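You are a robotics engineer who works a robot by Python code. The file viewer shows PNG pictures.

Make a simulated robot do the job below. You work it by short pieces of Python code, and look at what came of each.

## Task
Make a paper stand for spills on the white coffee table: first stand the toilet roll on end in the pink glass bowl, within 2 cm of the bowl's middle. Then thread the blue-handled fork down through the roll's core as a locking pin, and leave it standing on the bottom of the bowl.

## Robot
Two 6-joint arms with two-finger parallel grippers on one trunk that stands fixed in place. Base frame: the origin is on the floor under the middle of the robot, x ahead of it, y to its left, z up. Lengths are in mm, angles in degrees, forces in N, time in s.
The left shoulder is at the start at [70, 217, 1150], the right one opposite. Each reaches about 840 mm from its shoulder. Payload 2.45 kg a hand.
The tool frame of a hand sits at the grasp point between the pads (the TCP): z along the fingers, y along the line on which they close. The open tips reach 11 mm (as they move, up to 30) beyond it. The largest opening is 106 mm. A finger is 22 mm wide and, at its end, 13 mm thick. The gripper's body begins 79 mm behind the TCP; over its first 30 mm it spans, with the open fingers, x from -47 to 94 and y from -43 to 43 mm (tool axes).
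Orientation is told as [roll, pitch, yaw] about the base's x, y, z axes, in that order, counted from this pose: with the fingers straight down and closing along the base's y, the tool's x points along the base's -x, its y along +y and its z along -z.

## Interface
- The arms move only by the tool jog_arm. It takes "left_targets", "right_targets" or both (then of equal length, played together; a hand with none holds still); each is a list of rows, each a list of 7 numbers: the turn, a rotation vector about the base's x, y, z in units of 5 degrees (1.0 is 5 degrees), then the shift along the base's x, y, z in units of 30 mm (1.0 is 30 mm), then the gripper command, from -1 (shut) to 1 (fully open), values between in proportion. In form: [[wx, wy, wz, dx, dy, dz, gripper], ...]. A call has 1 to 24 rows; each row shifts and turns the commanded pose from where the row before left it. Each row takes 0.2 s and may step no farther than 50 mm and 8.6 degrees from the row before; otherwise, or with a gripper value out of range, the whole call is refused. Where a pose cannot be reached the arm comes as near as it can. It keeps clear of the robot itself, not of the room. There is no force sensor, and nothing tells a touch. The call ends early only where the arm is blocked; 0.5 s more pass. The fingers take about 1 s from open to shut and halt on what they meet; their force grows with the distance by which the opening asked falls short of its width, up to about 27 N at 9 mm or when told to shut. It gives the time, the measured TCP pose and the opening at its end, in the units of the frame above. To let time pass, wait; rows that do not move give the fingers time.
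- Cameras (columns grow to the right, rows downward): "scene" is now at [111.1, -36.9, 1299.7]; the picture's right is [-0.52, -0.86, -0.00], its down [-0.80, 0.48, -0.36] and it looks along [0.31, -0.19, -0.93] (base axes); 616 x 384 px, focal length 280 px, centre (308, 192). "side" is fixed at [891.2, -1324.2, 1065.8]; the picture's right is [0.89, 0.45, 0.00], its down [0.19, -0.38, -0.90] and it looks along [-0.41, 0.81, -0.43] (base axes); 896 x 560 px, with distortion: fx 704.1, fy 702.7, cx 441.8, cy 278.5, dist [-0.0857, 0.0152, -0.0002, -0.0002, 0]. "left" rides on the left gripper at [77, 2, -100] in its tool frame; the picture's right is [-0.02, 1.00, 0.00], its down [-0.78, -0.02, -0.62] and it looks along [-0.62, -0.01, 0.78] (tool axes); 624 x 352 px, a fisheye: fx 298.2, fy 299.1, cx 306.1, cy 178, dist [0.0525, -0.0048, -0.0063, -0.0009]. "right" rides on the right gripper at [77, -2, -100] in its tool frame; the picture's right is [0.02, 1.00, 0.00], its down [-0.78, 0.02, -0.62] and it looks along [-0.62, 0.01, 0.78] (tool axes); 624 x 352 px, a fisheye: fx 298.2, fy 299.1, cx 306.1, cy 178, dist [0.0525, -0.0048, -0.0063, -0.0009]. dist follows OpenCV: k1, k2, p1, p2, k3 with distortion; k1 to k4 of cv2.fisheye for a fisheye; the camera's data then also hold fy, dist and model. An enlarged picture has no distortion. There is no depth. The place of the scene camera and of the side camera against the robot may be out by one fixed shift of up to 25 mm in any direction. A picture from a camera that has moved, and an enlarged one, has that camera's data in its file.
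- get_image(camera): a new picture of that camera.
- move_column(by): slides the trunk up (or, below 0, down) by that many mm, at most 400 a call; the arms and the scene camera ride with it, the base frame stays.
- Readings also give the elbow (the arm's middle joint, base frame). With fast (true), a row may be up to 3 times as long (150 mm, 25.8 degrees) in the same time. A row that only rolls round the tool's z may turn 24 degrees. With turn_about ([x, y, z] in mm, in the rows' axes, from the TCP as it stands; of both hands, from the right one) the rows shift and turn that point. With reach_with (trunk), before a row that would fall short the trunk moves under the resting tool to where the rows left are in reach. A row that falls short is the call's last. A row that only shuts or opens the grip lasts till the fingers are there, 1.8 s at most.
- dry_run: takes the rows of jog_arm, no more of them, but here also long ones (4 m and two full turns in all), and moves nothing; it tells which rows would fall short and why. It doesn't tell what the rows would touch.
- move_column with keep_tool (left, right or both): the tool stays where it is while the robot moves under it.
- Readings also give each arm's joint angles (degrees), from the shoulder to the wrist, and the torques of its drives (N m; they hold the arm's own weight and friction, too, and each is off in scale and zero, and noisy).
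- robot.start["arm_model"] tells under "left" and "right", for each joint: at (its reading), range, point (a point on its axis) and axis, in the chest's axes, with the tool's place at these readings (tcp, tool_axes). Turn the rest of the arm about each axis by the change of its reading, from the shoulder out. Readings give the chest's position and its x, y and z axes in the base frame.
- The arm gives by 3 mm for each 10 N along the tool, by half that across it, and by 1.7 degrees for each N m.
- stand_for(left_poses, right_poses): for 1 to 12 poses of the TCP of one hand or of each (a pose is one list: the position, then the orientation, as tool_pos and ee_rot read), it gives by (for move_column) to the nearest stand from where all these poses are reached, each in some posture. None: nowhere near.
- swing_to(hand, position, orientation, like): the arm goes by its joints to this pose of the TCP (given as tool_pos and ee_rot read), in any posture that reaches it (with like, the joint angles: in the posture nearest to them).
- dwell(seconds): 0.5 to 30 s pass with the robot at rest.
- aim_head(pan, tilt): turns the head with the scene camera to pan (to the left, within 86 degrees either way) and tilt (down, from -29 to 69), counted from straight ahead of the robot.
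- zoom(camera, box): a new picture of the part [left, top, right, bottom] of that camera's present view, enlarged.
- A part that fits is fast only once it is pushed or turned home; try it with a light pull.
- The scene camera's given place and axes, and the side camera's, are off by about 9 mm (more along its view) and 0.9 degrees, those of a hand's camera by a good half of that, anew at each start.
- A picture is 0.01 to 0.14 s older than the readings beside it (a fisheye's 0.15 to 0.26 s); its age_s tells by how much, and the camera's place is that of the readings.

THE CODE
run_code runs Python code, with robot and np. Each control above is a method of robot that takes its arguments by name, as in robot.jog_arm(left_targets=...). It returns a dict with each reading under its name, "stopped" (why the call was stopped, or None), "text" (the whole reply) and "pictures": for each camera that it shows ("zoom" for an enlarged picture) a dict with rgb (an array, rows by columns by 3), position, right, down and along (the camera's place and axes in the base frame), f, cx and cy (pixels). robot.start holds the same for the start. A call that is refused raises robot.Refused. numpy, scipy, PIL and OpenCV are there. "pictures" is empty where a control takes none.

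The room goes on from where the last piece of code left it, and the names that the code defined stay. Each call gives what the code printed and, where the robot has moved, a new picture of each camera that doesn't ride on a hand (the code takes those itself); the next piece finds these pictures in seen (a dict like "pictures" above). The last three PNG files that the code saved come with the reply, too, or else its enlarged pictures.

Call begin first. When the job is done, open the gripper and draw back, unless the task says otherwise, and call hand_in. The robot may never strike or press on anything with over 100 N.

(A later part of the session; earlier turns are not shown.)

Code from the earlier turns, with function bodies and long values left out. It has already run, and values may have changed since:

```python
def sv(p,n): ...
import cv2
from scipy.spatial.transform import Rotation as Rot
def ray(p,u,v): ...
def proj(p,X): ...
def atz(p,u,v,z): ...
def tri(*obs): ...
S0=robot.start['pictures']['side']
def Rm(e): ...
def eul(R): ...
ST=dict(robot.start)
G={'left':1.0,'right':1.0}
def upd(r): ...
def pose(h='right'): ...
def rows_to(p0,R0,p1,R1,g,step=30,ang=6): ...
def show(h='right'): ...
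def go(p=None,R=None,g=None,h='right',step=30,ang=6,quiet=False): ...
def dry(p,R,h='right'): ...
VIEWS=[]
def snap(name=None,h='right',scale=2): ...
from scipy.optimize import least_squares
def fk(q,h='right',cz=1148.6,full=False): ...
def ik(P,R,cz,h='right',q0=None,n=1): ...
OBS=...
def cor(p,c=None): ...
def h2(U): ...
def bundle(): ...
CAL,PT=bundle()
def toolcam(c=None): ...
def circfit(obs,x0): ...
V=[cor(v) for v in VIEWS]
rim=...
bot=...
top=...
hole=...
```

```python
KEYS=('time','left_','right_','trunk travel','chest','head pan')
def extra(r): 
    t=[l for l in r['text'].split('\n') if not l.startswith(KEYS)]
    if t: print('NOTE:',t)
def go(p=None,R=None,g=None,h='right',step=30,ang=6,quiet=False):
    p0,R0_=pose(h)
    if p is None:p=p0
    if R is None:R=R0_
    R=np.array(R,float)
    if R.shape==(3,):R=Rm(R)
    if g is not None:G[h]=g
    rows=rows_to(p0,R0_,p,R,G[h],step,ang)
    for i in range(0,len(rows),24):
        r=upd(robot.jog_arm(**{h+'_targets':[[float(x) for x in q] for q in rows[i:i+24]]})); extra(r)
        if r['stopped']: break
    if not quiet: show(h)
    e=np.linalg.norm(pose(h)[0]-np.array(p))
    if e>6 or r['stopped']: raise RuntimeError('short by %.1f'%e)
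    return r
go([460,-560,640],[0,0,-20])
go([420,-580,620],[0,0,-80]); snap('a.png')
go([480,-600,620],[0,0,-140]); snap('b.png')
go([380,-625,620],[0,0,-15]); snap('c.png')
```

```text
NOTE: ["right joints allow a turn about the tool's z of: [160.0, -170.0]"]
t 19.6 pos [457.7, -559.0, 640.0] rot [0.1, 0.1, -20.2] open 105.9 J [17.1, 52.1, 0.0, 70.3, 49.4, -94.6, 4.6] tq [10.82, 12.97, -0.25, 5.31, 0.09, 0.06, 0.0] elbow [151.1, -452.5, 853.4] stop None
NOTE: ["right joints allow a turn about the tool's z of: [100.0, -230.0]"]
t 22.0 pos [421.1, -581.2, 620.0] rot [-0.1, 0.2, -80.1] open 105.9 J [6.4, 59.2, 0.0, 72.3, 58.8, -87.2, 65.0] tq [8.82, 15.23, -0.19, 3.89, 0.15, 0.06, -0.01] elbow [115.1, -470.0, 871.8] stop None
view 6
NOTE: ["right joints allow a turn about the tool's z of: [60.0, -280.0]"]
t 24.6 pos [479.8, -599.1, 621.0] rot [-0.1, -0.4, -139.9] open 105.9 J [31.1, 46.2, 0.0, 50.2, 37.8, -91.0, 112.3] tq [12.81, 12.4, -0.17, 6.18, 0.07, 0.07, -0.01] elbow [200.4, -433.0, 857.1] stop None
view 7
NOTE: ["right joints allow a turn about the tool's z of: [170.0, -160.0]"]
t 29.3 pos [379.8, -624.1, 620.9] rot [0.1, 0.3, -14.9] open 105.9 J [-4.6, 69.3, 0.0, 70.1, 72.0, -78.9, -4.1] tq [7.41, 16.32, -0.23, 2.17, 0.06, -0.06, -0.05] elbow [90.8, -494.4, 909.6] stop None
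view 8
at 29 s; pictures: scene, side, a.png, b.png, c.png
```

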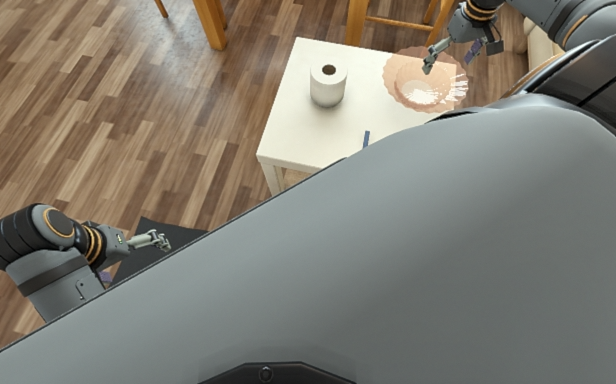

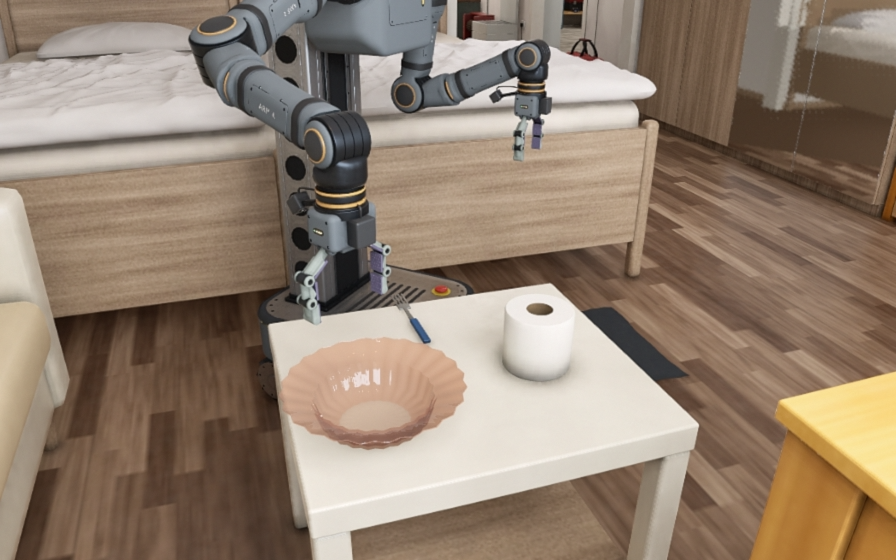

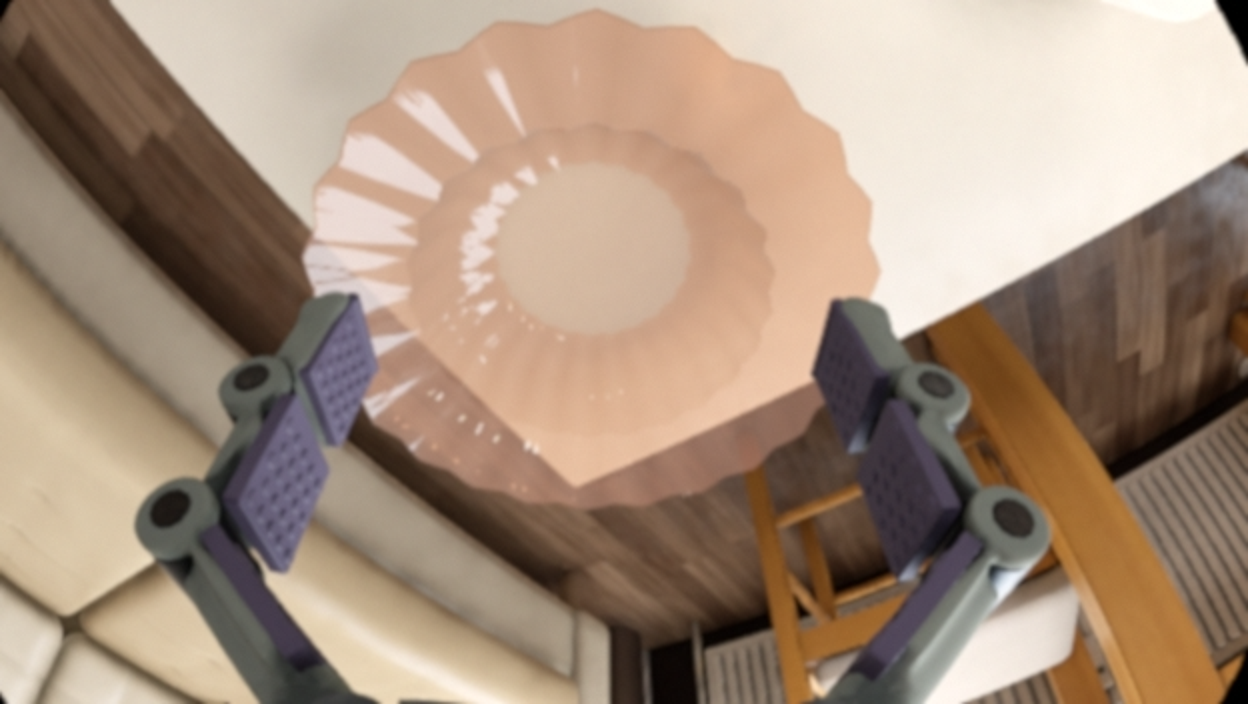

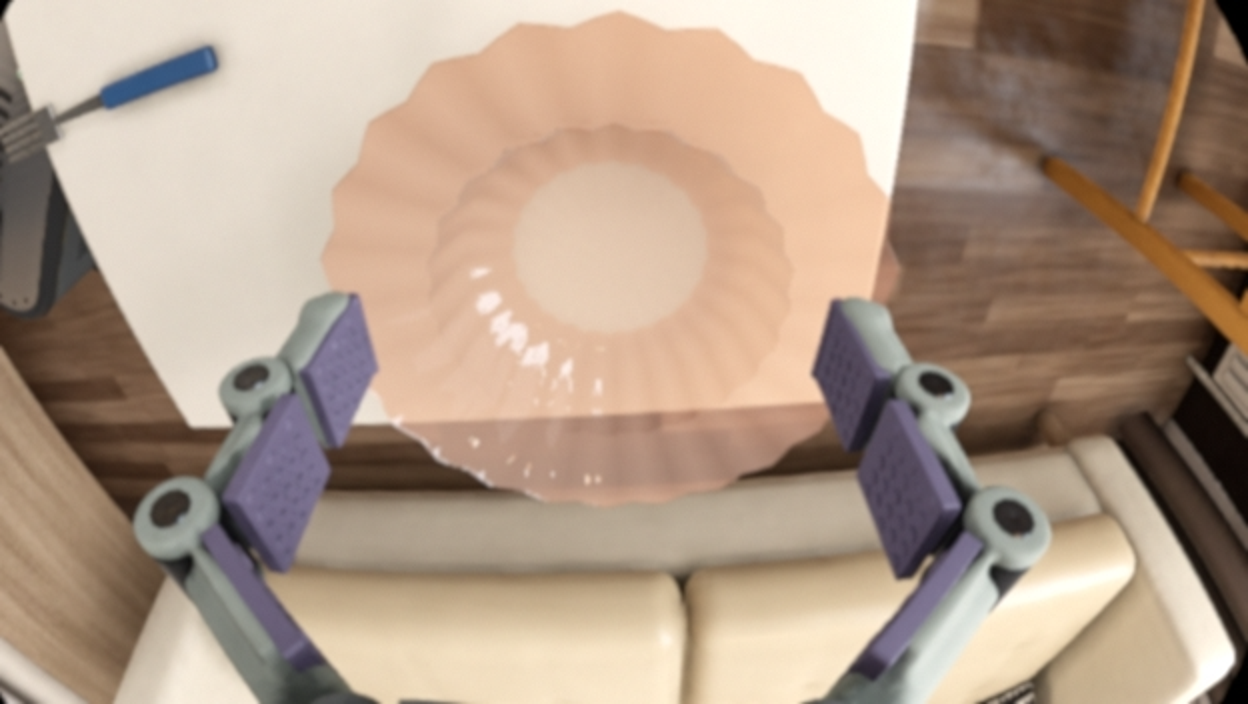

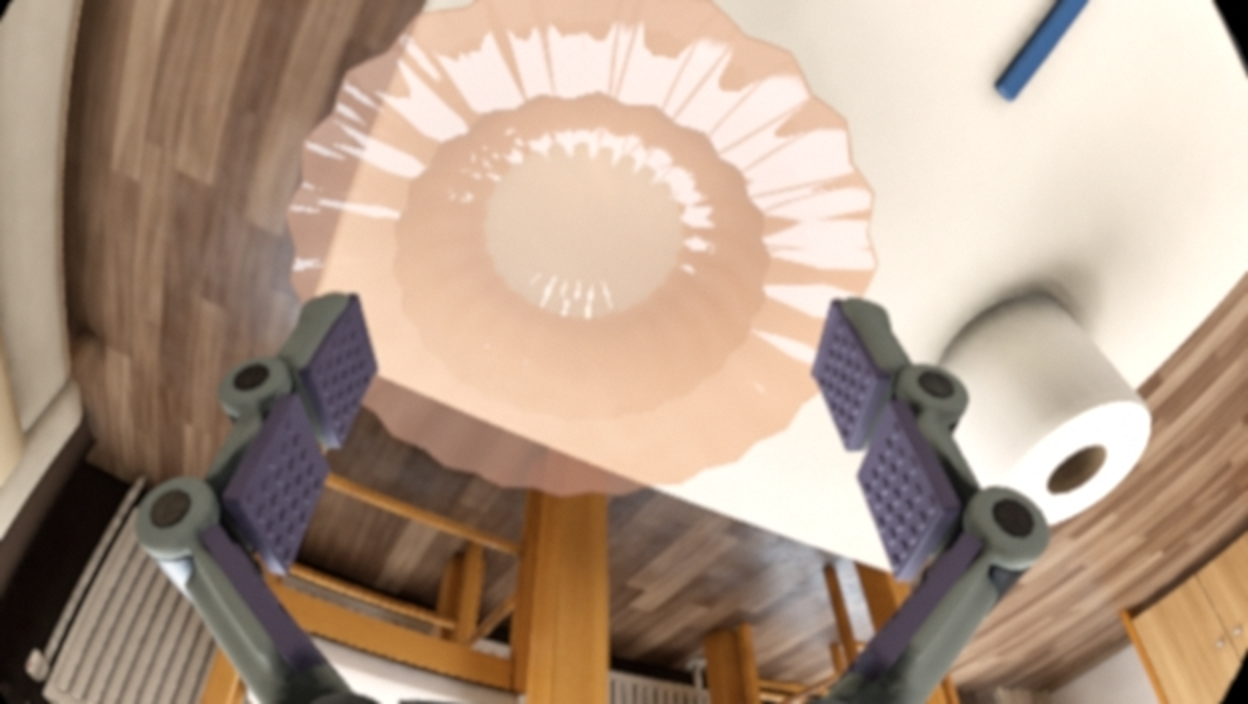

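```python
OBS[6]=dict(C=(578,488)); OBS[7]=dict(end=(214,58),neck=(104,98)); OBS[8]=dict(end=(1002,94),hole=(1077,469))
PADS=[((355,295),(835,301)),((377,368),(812,372)),((338,444),(851,451)),((328,470),(857,476)),((283,571),(901,579))]
def bundle():
    names=sorted({n for o in OBS.values() for n in o})
    X0=np.array([tri(*[(VIEWS[i],*h2(o[n])) for i,o in OBS.items() if n in o])[0] for n in names])
    def f(x):
        c=x[:6]; X=x[6:].reshape(-1,3); r=[]
        for i,o in OBS.items():
            q=cor(VIEWS[i],c)
            for n,U in o.items(): r+=list((proj(q,X[names.index(n)])[0]-h2(U))/0.9)
        q=toolcam(c); PP=[]
        for a,b in PADS:
            out=[]
            for U,y in((a,-53),(b,53)):
                o,d=ray(q,*h2(U)); out.append((o+d*(y-o[1])/d[1]))
            r+=list((out[0]-out[1])[[0,2]]/1.5); PP.append((out[0]+out[1])/2)
        r.append((PP[0][0]+PP[1][0])/2/1.5); r.append(((PP[0][2]+PP[1][2])/2-10)/2)
        return np.r_[r,c[:3]/3,c[3:]/0.4]
    s=least_squares(f,np.r_[np.zeros(6),X0.ravel()],loss='soft_l1')
    cov=np.linalg.inv(s.jac.T@s.jac); sd=np.sqrt(np.diag(cov))
    print('cal',s.x[:6].round(2),sd[:6].round(2),'rms',np.sqrt(np.mean(s.fun[:-6]**2)))
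    for k,n in enumerate(names): print(n,s.x[6+3*k:9+3*k].round(1),sd[6+3*k:9+3*k].round(1))
    return s.x[:6],dict(zip(names,s.x[6:].reshape(-1,3)))
CAL,PT=bundle()
V=[cor(v) for v in VIEWS]
def re(o): return [(V[[i for i,v in enumerate(VIEWS) if v['rgb'] is p['rgb']][0]],pts) for p,pts in o]
rim=re(rim)+[(V[6],h2([(598,8),(497,21),(697,27),(412,61),(781,71),(349,120),(838,132),(314,188),(872,204),(303,259),(880,271),(590,508)])),
(V[7],h2([(619,11),(520,23),(716,29),(433,63),(800,72),(369,123),(858,134),(333,190),(321,260),(900,270),(606,507)])),
(V[8],h2([(287,215),(302,146),(346,73),(794,52),(847,120),(874,194),(877,264),(565,496)]))]
print('rim',circfit(rim,[445,-650,530,130]))
bot=re(bot)+[(V[6],h2([(497,248),(691,248),(595,162),(595,335)])),(V[7],h2([(513,246),(708,246),(611,161),(611,333)])),(V[8],h2([(485,228),(683,232),(585,319)]))]
print('bottom',circfit(bot,[445,-650,460,50]))
print('roll top',circfit(re(top),[575,-404,556,53])); print('hole',circfit(re(hole),[575,-404,556,20]))
go([460,-520,640],[0,0,0])
go([560,-370,630],[0,0,0],g=-0.02); 
r=upd(robot.jog_arm(right_targets=[[0,0,0,0,0,0,-0.02]]*2)); show()
snap('a.png')
```

```text
cal [ 2.86  4.43  2.68 -0.2  -0.25  0.36] [1.07 0.43 2.14 0.08 0.2  0.19] rms 1.0720564998072342
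A [ 500.9 -114.5  450.9] [2.8 3.1 4.5]
B [ 834.4 -449.2  453.5] [11.5  2.3  8. ]
C [ 447.6 -819.7  458.9] [1.9 5.3 4.8]
end [ 397.2 -428.   453. ] [0.7 0.6 2.5]
hole [ 575.9 -403.3  549.2] [1.8 0.9 2.7]
mat [ 7.575e+02  4.044e+02 -6.000e-01] [11.5 16.7 17.8]
neck [ 340.7 -372.9  454.8] [0.8 0.7 2.7]
tip [ 259.3 -299.7  453.1] [2.6 1.6 4.6]
rim (array([ 430.6, -646.7,  513.5,  125.9]), np.float64(1.8))
bottom (array([ 429.9, -646.4,  452.5,   50.5]), np.float64(2.0))
roll top (array([ 575.7, -403. ,  550.6,   51.4]), np.float64(1.2))
hole (array([ 574.7, -403. ,  551.4,   20. ]), np.float64(0.8))
NOTE: ["right joints allow a turn about the tool's z of: [180.0, -160.0]"]
t 30.8 pos [459.8, -520.3, 640.3] rot [-0.1, 0.0, -0.2] open 105.9 J [13.4, 50.9, 0.0, 78.9, 49.3, -96.1, -8.6] tq [10.3, 12.66, -0.26, 5.42, 0.12, 0.05, 0.01] elbow [143.0, -448.6, 841.9] stop None
NOTE: ["right joints allow a turn about the tool's z of: [180.0, -160.0]"]
t 32.7 pos [558.1, -368.9, 630.2] rot [0.2, 0.1, 0.2] open 51.9 J [31.7, 20.9, 0.0, 71.3, 18.4, -104.1, -7.0] tq [15.1, 5.66, -0.25, 7.58, 0.13, 0.0, -0.01] elbow [241.0, -324.1, 798.4] stop None
t 33.1 pos [558.1, -369.0, 630.1] rot [0.3, 0.0, 0.2] open 51.9 J [31.7, 20.9, 0.0, 71.3, 18.6, -104.0, -7.0] tq [15.4, 5.82, -0.18, 7.6, 0.1, -0.03, -0.04] elbow [240.3, -320.1, 800.1] stop None
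view 9
at 33 s; pictures: scene, side, a.png
```

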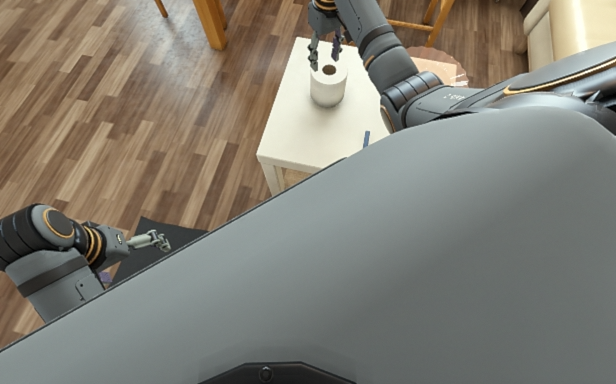

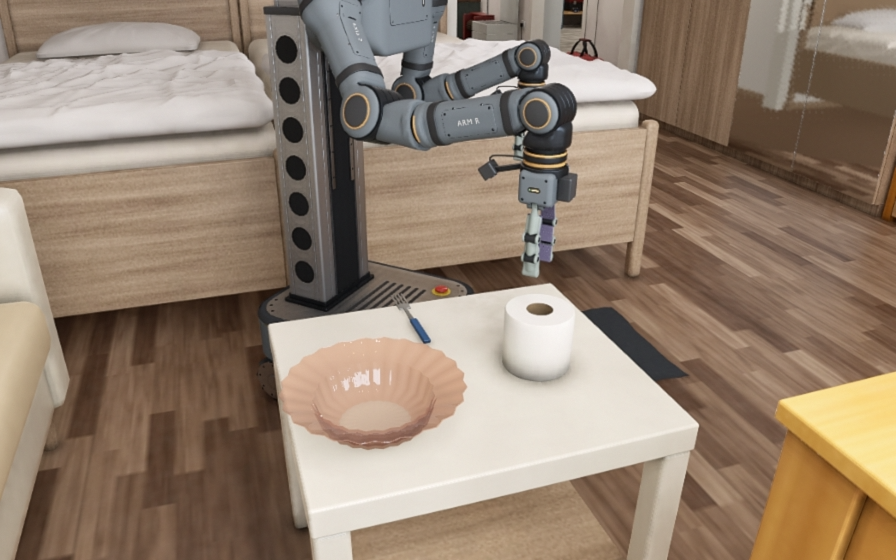

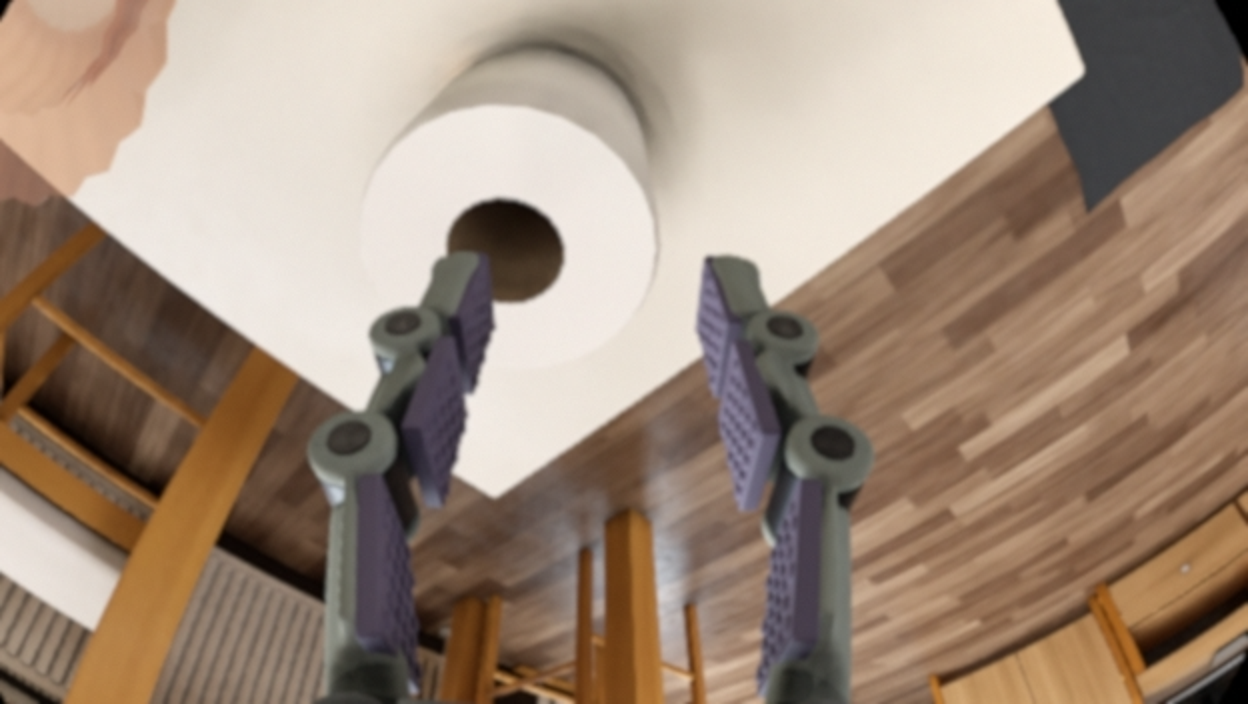

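```python
OBS[9]=dict(hole=(505.5,249.5),A=(1085,72),B=(496,498),mat=(1089,213))
CAL,PT=bundle()
V=[cor(v) for v in VIEWS]
hole=re(hole)+[(V[9],h2([(447,245),(564,254),(503,197),(511,302),(465,211),(546,214),(548,287)]))]
top=re(top)+[(V[9],h2([(503,104),(657,245),(362,225),(600,140),(410,134),(620,330)]))]
print('roll top',circfit(re(top),[575,-404,556,53])); print('hole',circfit(re(hole),[575,-404,556,20]))
print('rim',circfit(re(rim),[445,-650,530,130]));print('bottom',circfit(re(bot),[445,-650,460,50]))
q=toolcam()
for a,b in [((487,255),(706,259)),((495,322),(697,326)),((473,393),(716,397))]:
    out=[]
    for U,y in((a,-26),(b,26)):
        o,d=ray(q,*h2(U)); out.append((o+d*(y-o[1])/d[1]).round(1))
    print(out)
go([575,-369.5,595],[0,0,0]); snap('a.png')
z=robot.zoom(camera='side',box=[470,230,620,390]); sv(z['pictures']['zoom'],'b.png')
```

```text
cal [ 2.96  3.88  2.55 -0.24 -0.2   0.11] [0.97 0.38 2.15 0.08 0.17 0.15] rms 1.1858319009916458
A [ 502.5 -110.3  446.9] [1.7 2.2 3.3]
B [ 842.2 -447.3  447.9] [9.7 2.  7.4]
C [ 448.8 -818.3  459.4] [1.6 4.8 4.5]
end [ 396.8 -427.9  452.8] [0.7 0.6 2.4]
hole [ 577.  -401.7  547.7] [1.2 0.8 2.5]
mat [755.7 410.3  -3.8] [ 6.9 11.6 12.1]
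neck [ 340.2 -373.1  454.7] [0.7 0.7 2.7]
tip [ 258.7 -299.5  453.7] [2.8 1.6 4.9]
roll top (array([ 579.1, -401.5,  546.8,   52.1]), np.float64(1.3))
hole (array([ 577.5, -401.3,  548.3,   20.3]), np.float64(1.1))
rim (array([ 430.9, -646.6,  513.4,  125.9]), np.float64(1.7))
bottom (array([ 430.4, -646.2,  452.3,   50.5]), np.float64(1.9))
[array([ 11.2, -26. ,  25.7]), array([10.8, 26. , 25.8])]
[array([ -8.6, -26. ,  26.2]), array([-9.4, 26. , 26.7])]
[array([ -5.8, -26. ,  -3.9]), array([-5.3, 26. , -4.9])]
NOTE: ["right joints allow a turn about the tool's z of: [180.0, -160.0]"]
t 34.0 pos [575.6, -370.0, 594.3] rot [-0.2, 0.3, 0.3] open 51.9 J [35.1, 18.4, 0.0, 60.3, 14.8, -96.6, -9.4] tq [16.1, 4.62, -0.19, 7.76, -0.04, 0.03, 0.0] elbow [259.2, -311.5, 805.8] stop None
view 10
at 34 s; pictures: scene, side, a.png, b.png
```

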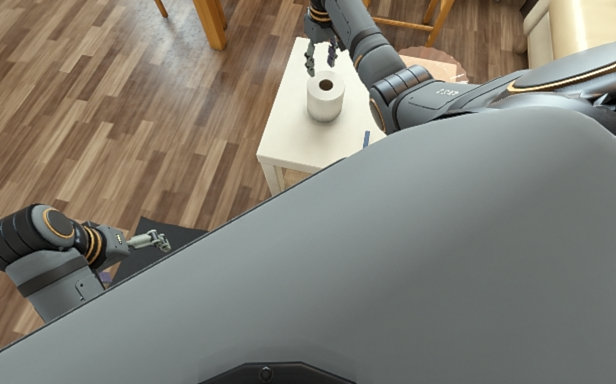

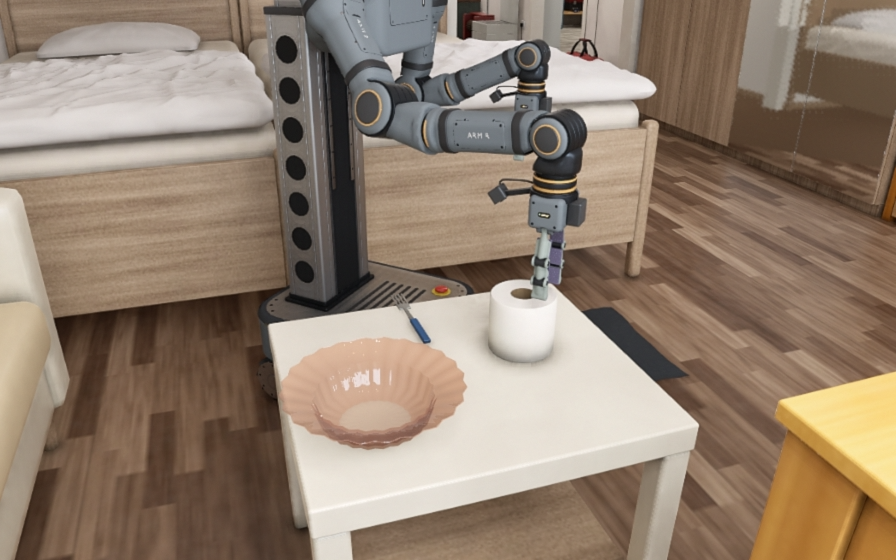

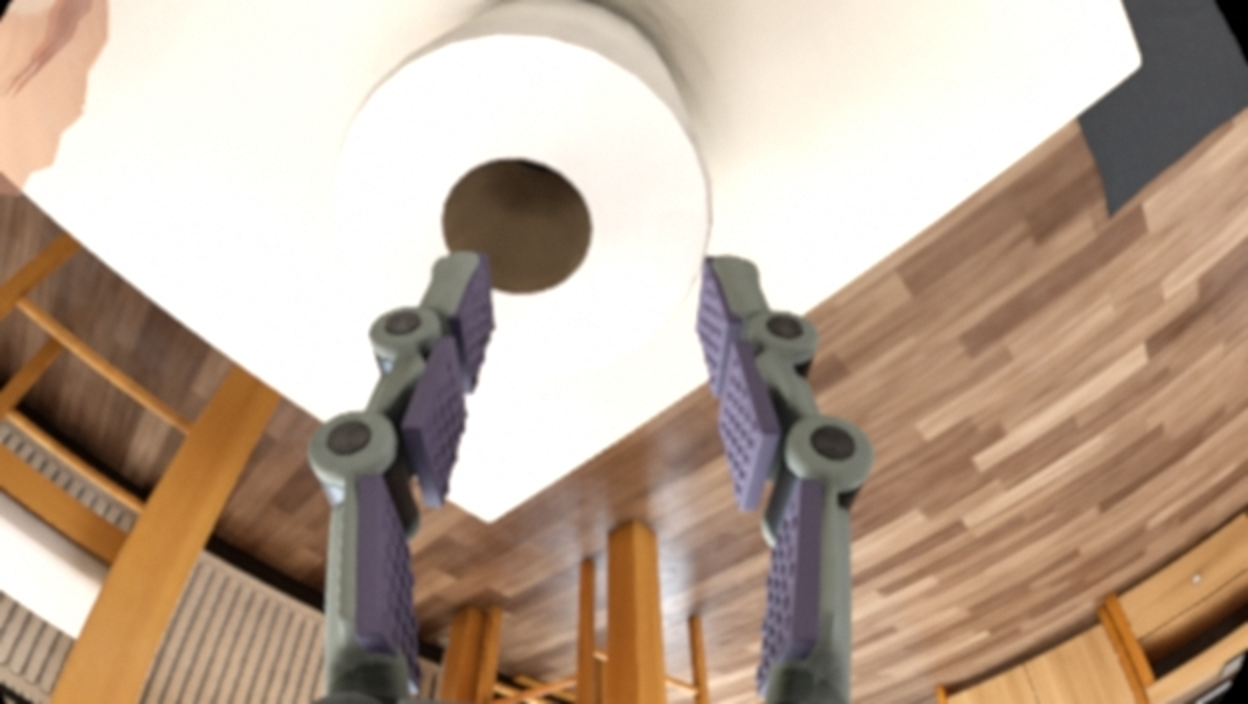

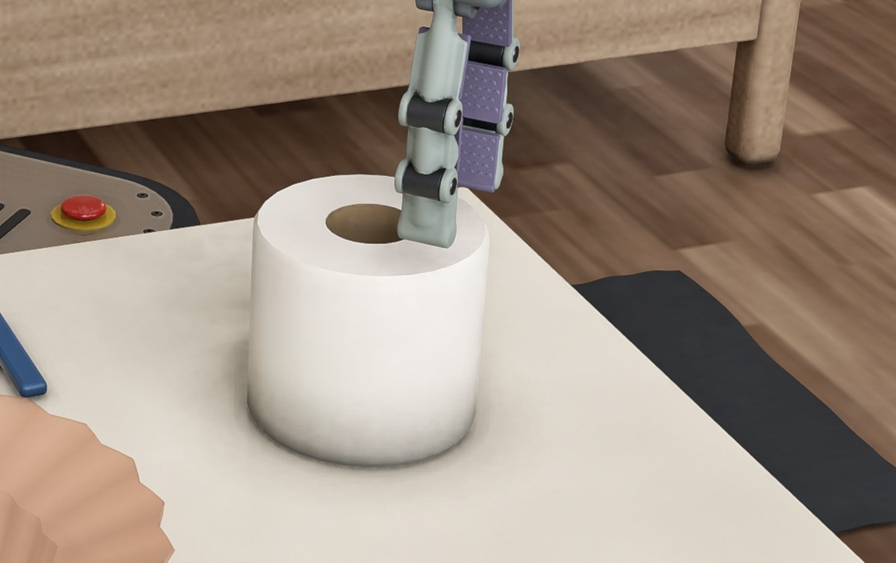

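```python
p=cor(VIEWS[10]); print('expected px',proj(p,[577.5,-401.3,548.3])*2+.5,' now at',atz(p,*h2((517,226)),548.3))
print('side before',atz(S0,539.5,309,556),'now',atz(S0,521,293.5,556))
go([560,-370,640],[0,0,0]); snap('a.png')
upd(robot.dwell(seconds=2)); snap('b.png')
```

```text
expected px [[486.45226852 257.89710882]]  now at [ 567.67131039 -392.08498743  548.3       ]
side before [ 589.3646468  -388.70408417  556.        ] now [ 543.9508238  -350.66575401  556.        ]
NOTE: ["right joints allow a turn about the tool's z of: [170.0, -160.0]"]
t 35.8 pos [562.0, -371.0, 640.2] rot [-0.1, -0.4, -0.1] open 51.9 J [32.1, 21.3, 0.0, 72.5, 18.7, -105.0, -6.3] tq [16.24, 4.91, -0.3, 7.16, -0.02, 0.06, -0.05] elbow [242.2, -323.5, 796.6] stop None
view 11
view 12
at 38 s; pictures: scene, side, a.png, b.png
```

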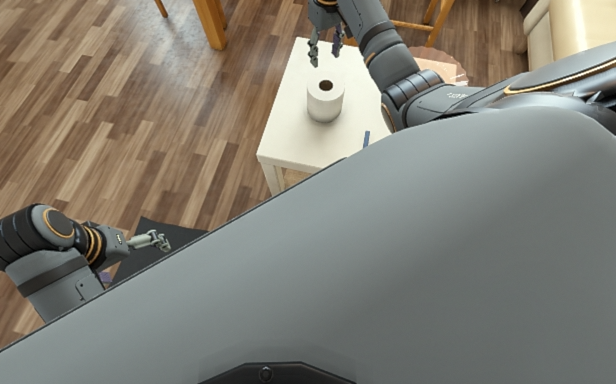

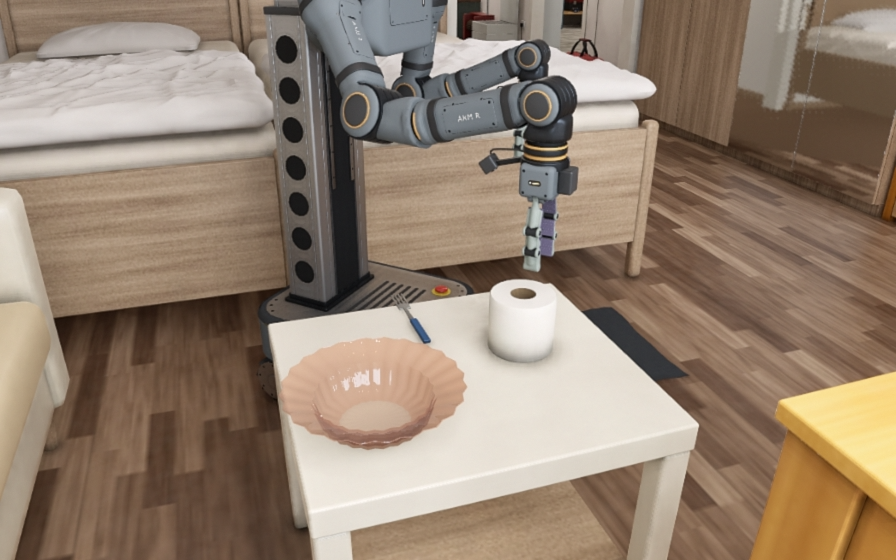

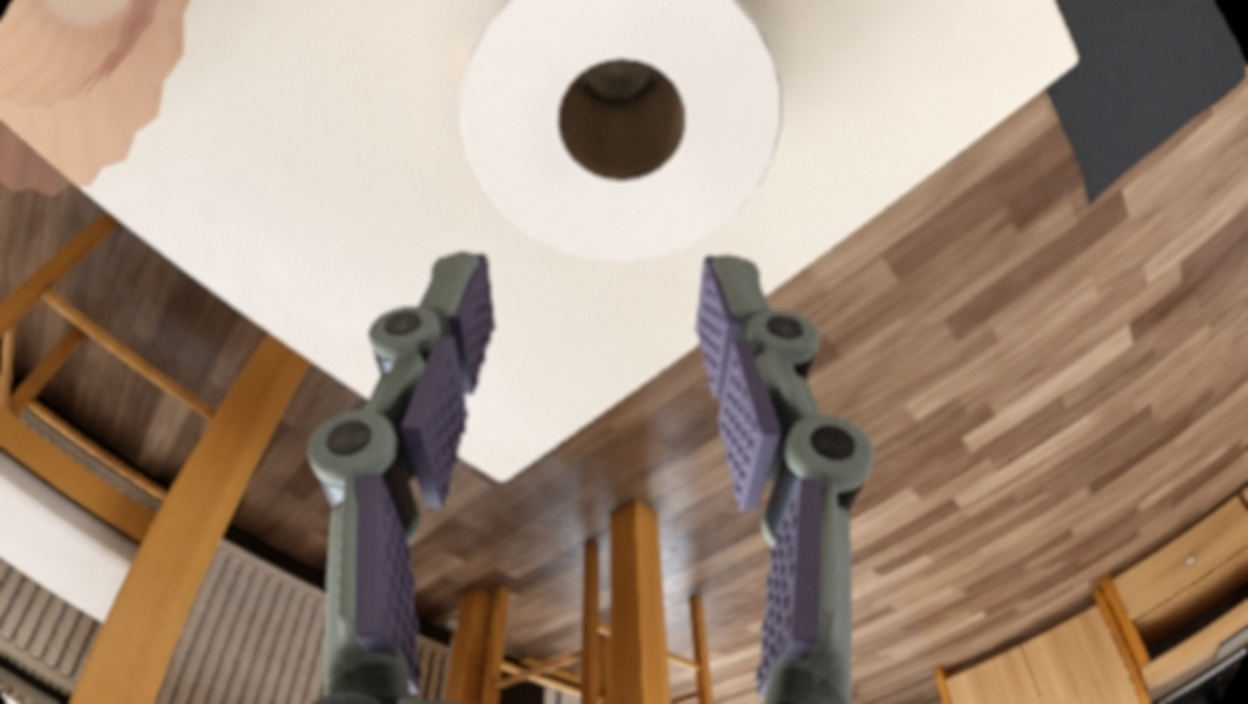

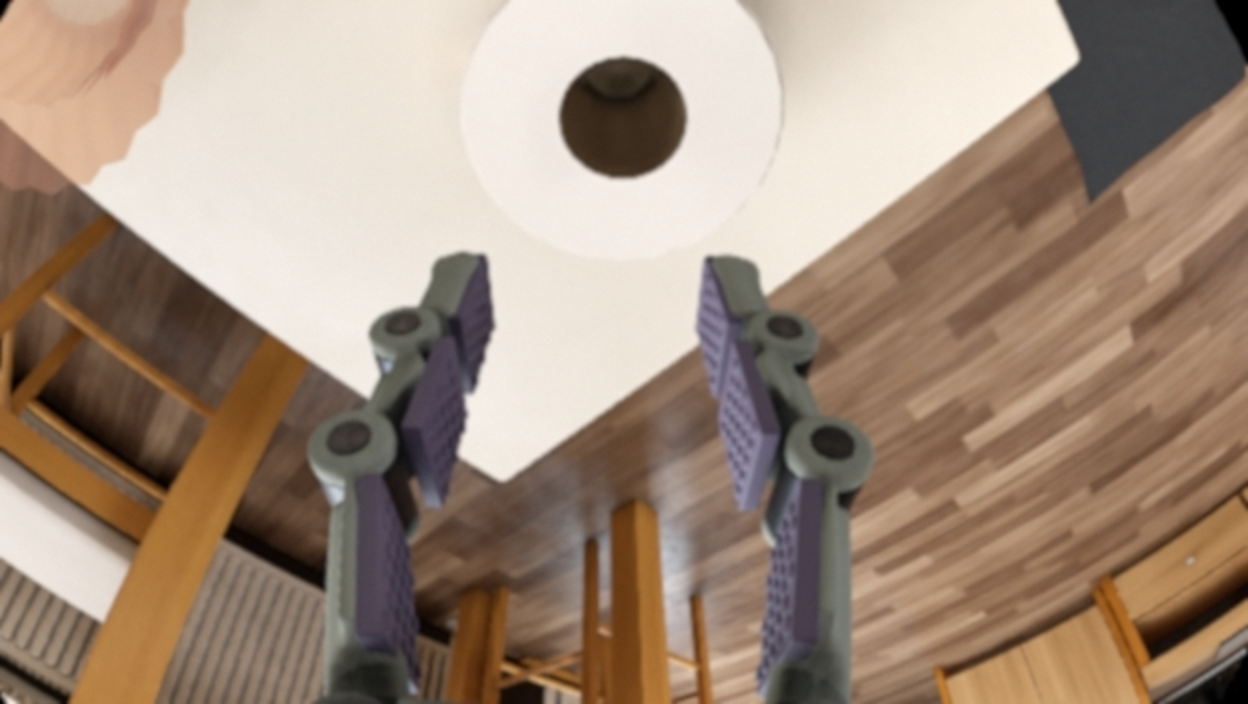

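```python
def holefit(p,guess,z,thr=None,dbg=False):
    # dark blob near guess -> edge points -> circle on plane z
    g=cv2.cvtColor(p['rgb'],cv2.COLOR_RGB2GRAY).astype(float)
    u,v=proj(p,guess)[0]
    m=(g<(thr or 150)).astype(np.uint8); n,lab=cv2.connectedComponents(m); l=lab[int(round(v)),int(round(u))]
    assert l>0
    mm=cv2.resize(g,None,fx=4,fy=4,interpolation=cv2.INTER_CUBIC)<(thr or 150)
    mm&=cv2.resize(cv2.dilate((lab==l).astype(np.uint8),np.ones((3,3))),None,fx=4,fy=4,interpolation=cv2.INTER_NEAREST)>0
    c=max(cv2.findContours(mm.astype(np.uint8),cv2.RETR_EXTERNAL,cv2.CHAIN_APPROX_NONE)[0],key=len)[:,0,:]
    pts=(c[::8]+.5)/4-.5
    P=np.array([atz(p,a,b,z) for a,b in pts])
    s=least_squares(lambda x:np.hypot(P[:,0]-x[0],P[:,1]-x[1])-x[2],[*P[:,:2].mean(0),20],loss='soft_l1')
    return s.x.round(1),np.std(s.fun).round(2),pts
for i in (11,12):
    p=cor(VIEWS[i]); gs=atz(p,*h2((622,119)),549); print(holefit(p,gs,549)[:2])
go([480,-345,620],[0,0,0]); p=cor(snap('a.png')); print(holefit(p,gs,549)[:2])
print(circfit([(cor(VIEWS[i]),holefit(cor(VIEWS[i]),gs,549)[2]) for i in (12,13)],[*gs,20]))
```

```text
(array([ 536.5, -363.4,   20.2]), np.float64(0.08))
(array([ 536. , -363. ,   20.2]), np.float64(0.09))
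NOTE: ["right joints allow a turn about the tool's z of: [170.0, -170.0]"]
t 38.9 pos [479.6, -344.0, 619.5] rot [-0.1, -0.2, -0.3] open 51.9 J [13.6, 25.0, 0.0, 95.1, 25.6, -107.9, 2.6] tq [12.11, 5.57, -0.21, 6.76, 0.12, -0.09, -0.07] elbow [162.4, -343.1, 764.0] stop None
view 13
(array([1585.4, -253.6, 1045.7]), np.float64(292.51))
(array([ 495.7, -177.9,  716.5,  189.7]), np.float64(0.4))
at 39 s; pictures: scene, side, a.png
```

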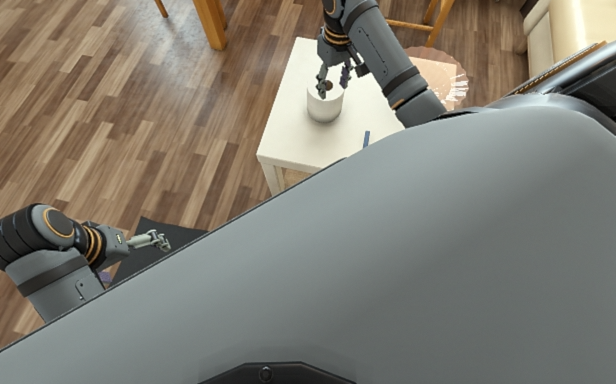

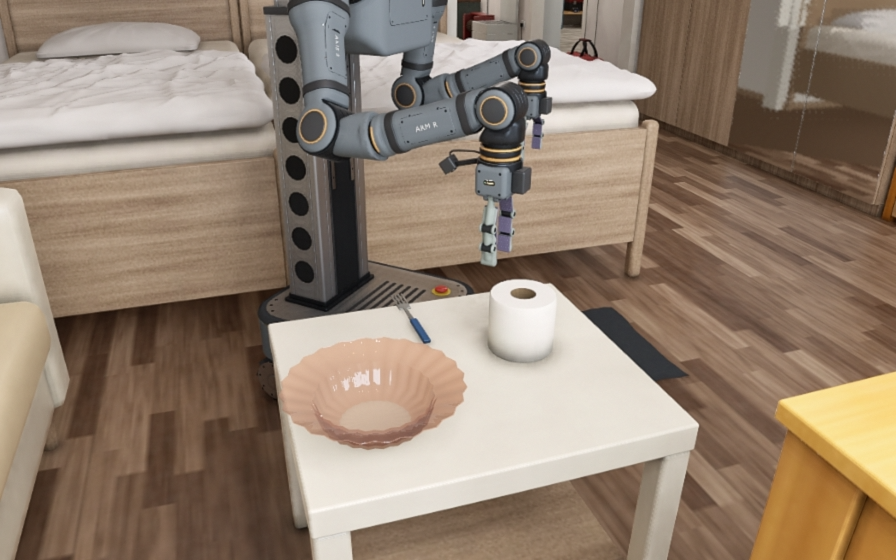

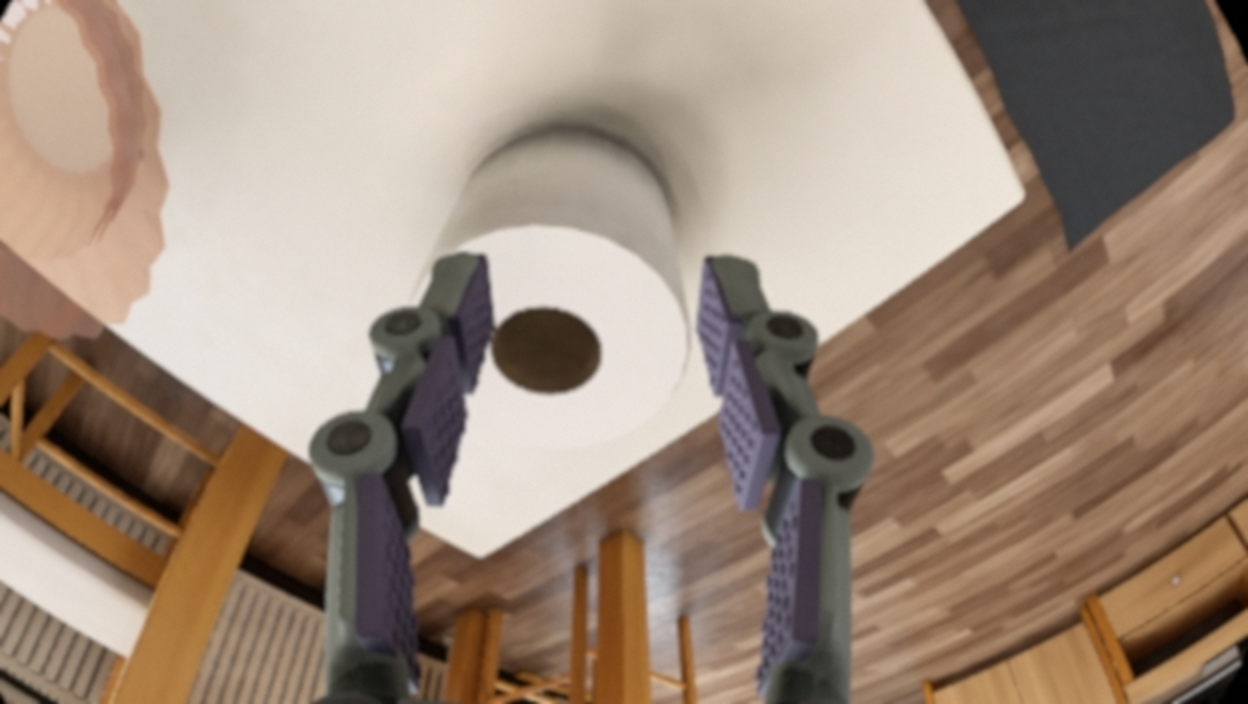

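```python
h13=h2([(492,348),(601,352),(545,307),(549,394),(509,318),(584,320),(586,382),(510,381)])
print(circfit([(cor(VIEWS[12]),holefit(cor(VIEWS[12]),gs,549)[2][::6]),(cor(VIEWS[13]),h13)],[*gs,20]))
print('roll base',[atz(cor(VIEWS[13]),*h2((566,128)),z).round(1) for z in (445,450,455)])
go([536,-329.5,595],[0,0,0]); upd(robot.dwell(seconds=0.6)); show(); p=cor(snap('a.png'))
z=robot.zoom(camera='side',box=[450,220,600,380]); sv(z['pictures']['zoom'],'b.png')
```

```text
(array([ 537.9, -363. ,  542.3,   20.8]), np.float64(0.3))
roll base [array([ 482.6, -360.7,  445. ]), array([ 481. , -360.3,  450. ]), array([ 479.5, -359.9,  455. ])]
NOTE: ["right joints allow a turn about the tool's z of: [170.0, -160.0]"]
t 40.3 pos [534.0, -328.5, 594.6] rot [0.2, 0.2, 0.2] open 51.9 J [24.3, 16.7, 0.0, 78.0, 15.8, -102.9, -3.7] tq [14.81, 4.07, -0.25, 7.39, 0.08, -0.11, -0.06] elbow [215.5, -301.5, 771.0] stop None
t 40.9 pos [535.2, -329.3, 595.7] rot [0.3, 0.3, 0.2] open 51.9 J [24.5, 16.7, 0.0, 77.7, 15.8, -102.8, -3.7] tq [14.51, 4.16, -0.16, 7.76, 0.05, -0.03, -0.02] elbow [213.8, -303.6, 772.5] stop None
view 14
at 41 s; pictures: scene, side, a.png, b.png
```

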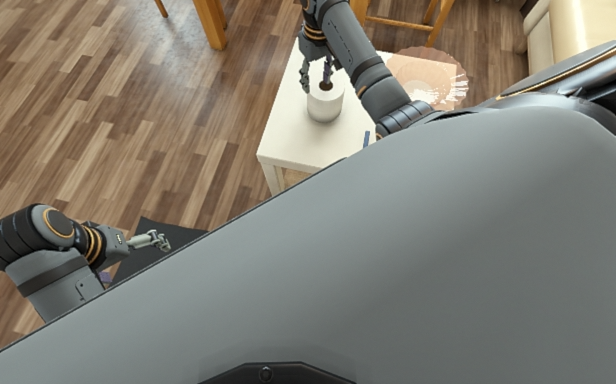

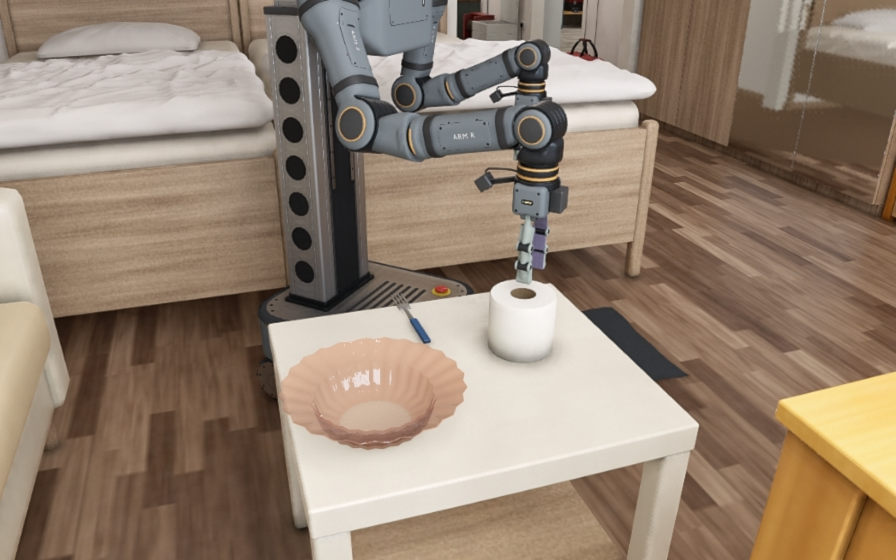

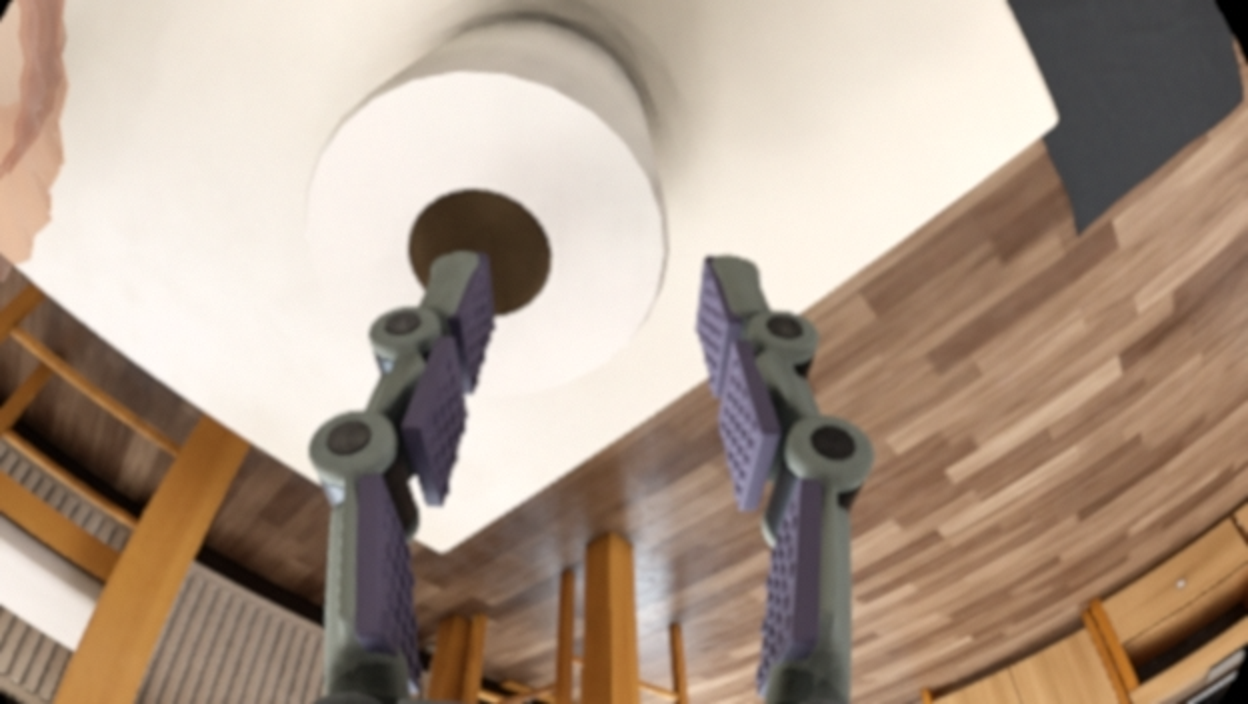

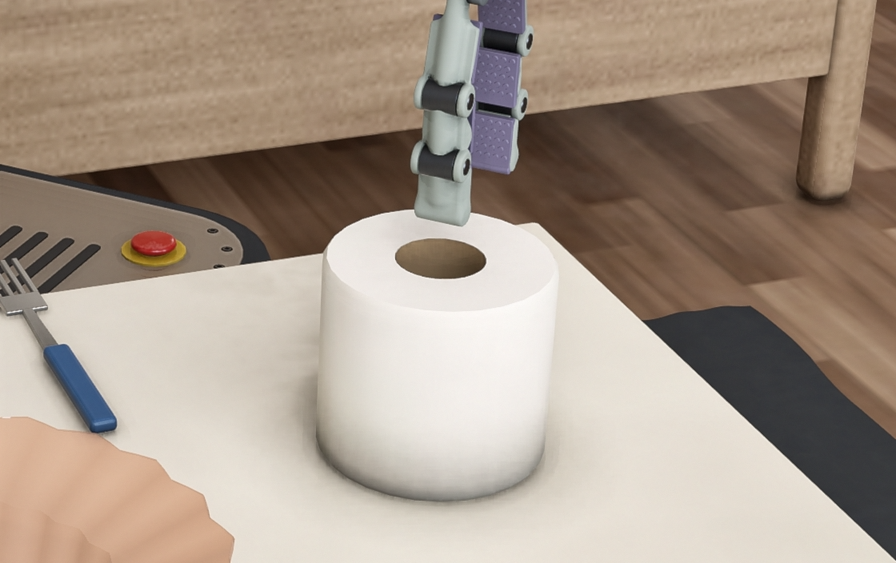

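```python
h14=h2([(409,245),(551,257),(474,189),(497,315),(430,203),(524,206),(535,297),(420,281)])
print(circfit([(cor(VIEWS[12]),holefit(cor(VIEWS[12]),gs,549)[2][::6]),(cor(VIEWS[13]),h13),(cor(VIEWS[14]),h14)],[*gs,20]))
go([537,-329,568],[0,0,0],step=8); upd(robot.dwell(seconds=0.5)); show()
z=robot.zoom(camera='side',box=[450,220,600,380]); sv(z['pictures']['zoom'],'b.png'); snap('a.png')
```

```text
(array([ 537.7, -363.1,  542.9,   20.7]), np.float64(0.4))
NOTE: ["right joints allow a turn about the tool's z of: [170.0, -160.0]"]
t 42.0 pos [536.6, -330.6, 567.2] rot [0.1, 0.0, 0.2] open 51.9 J [24.0, 15.8, 0.0, 73.6, 14.6, -98.0, -4.6] tq [14.8, 3.91, -0.3, 7.7, 0.0, 0.04, -0.07] elbow [211.6, -298.8, 769.1] stop None
t 42.5 pos [536.5, -330.3, 567.1] rot [0.1, -0.1, 0.2] open 51.9 J [23.9, 15.7, 0.0, 73.7, 14.6, -98.0, -4.6] tq [14.09, 4.02, -0.31, 7.63, 0.05, -0.01, -0.02] elbow [216.5, -297.5, 768.6] stop None
view 15
at 42 s; pictures: scene, side, b.png, a.png
```

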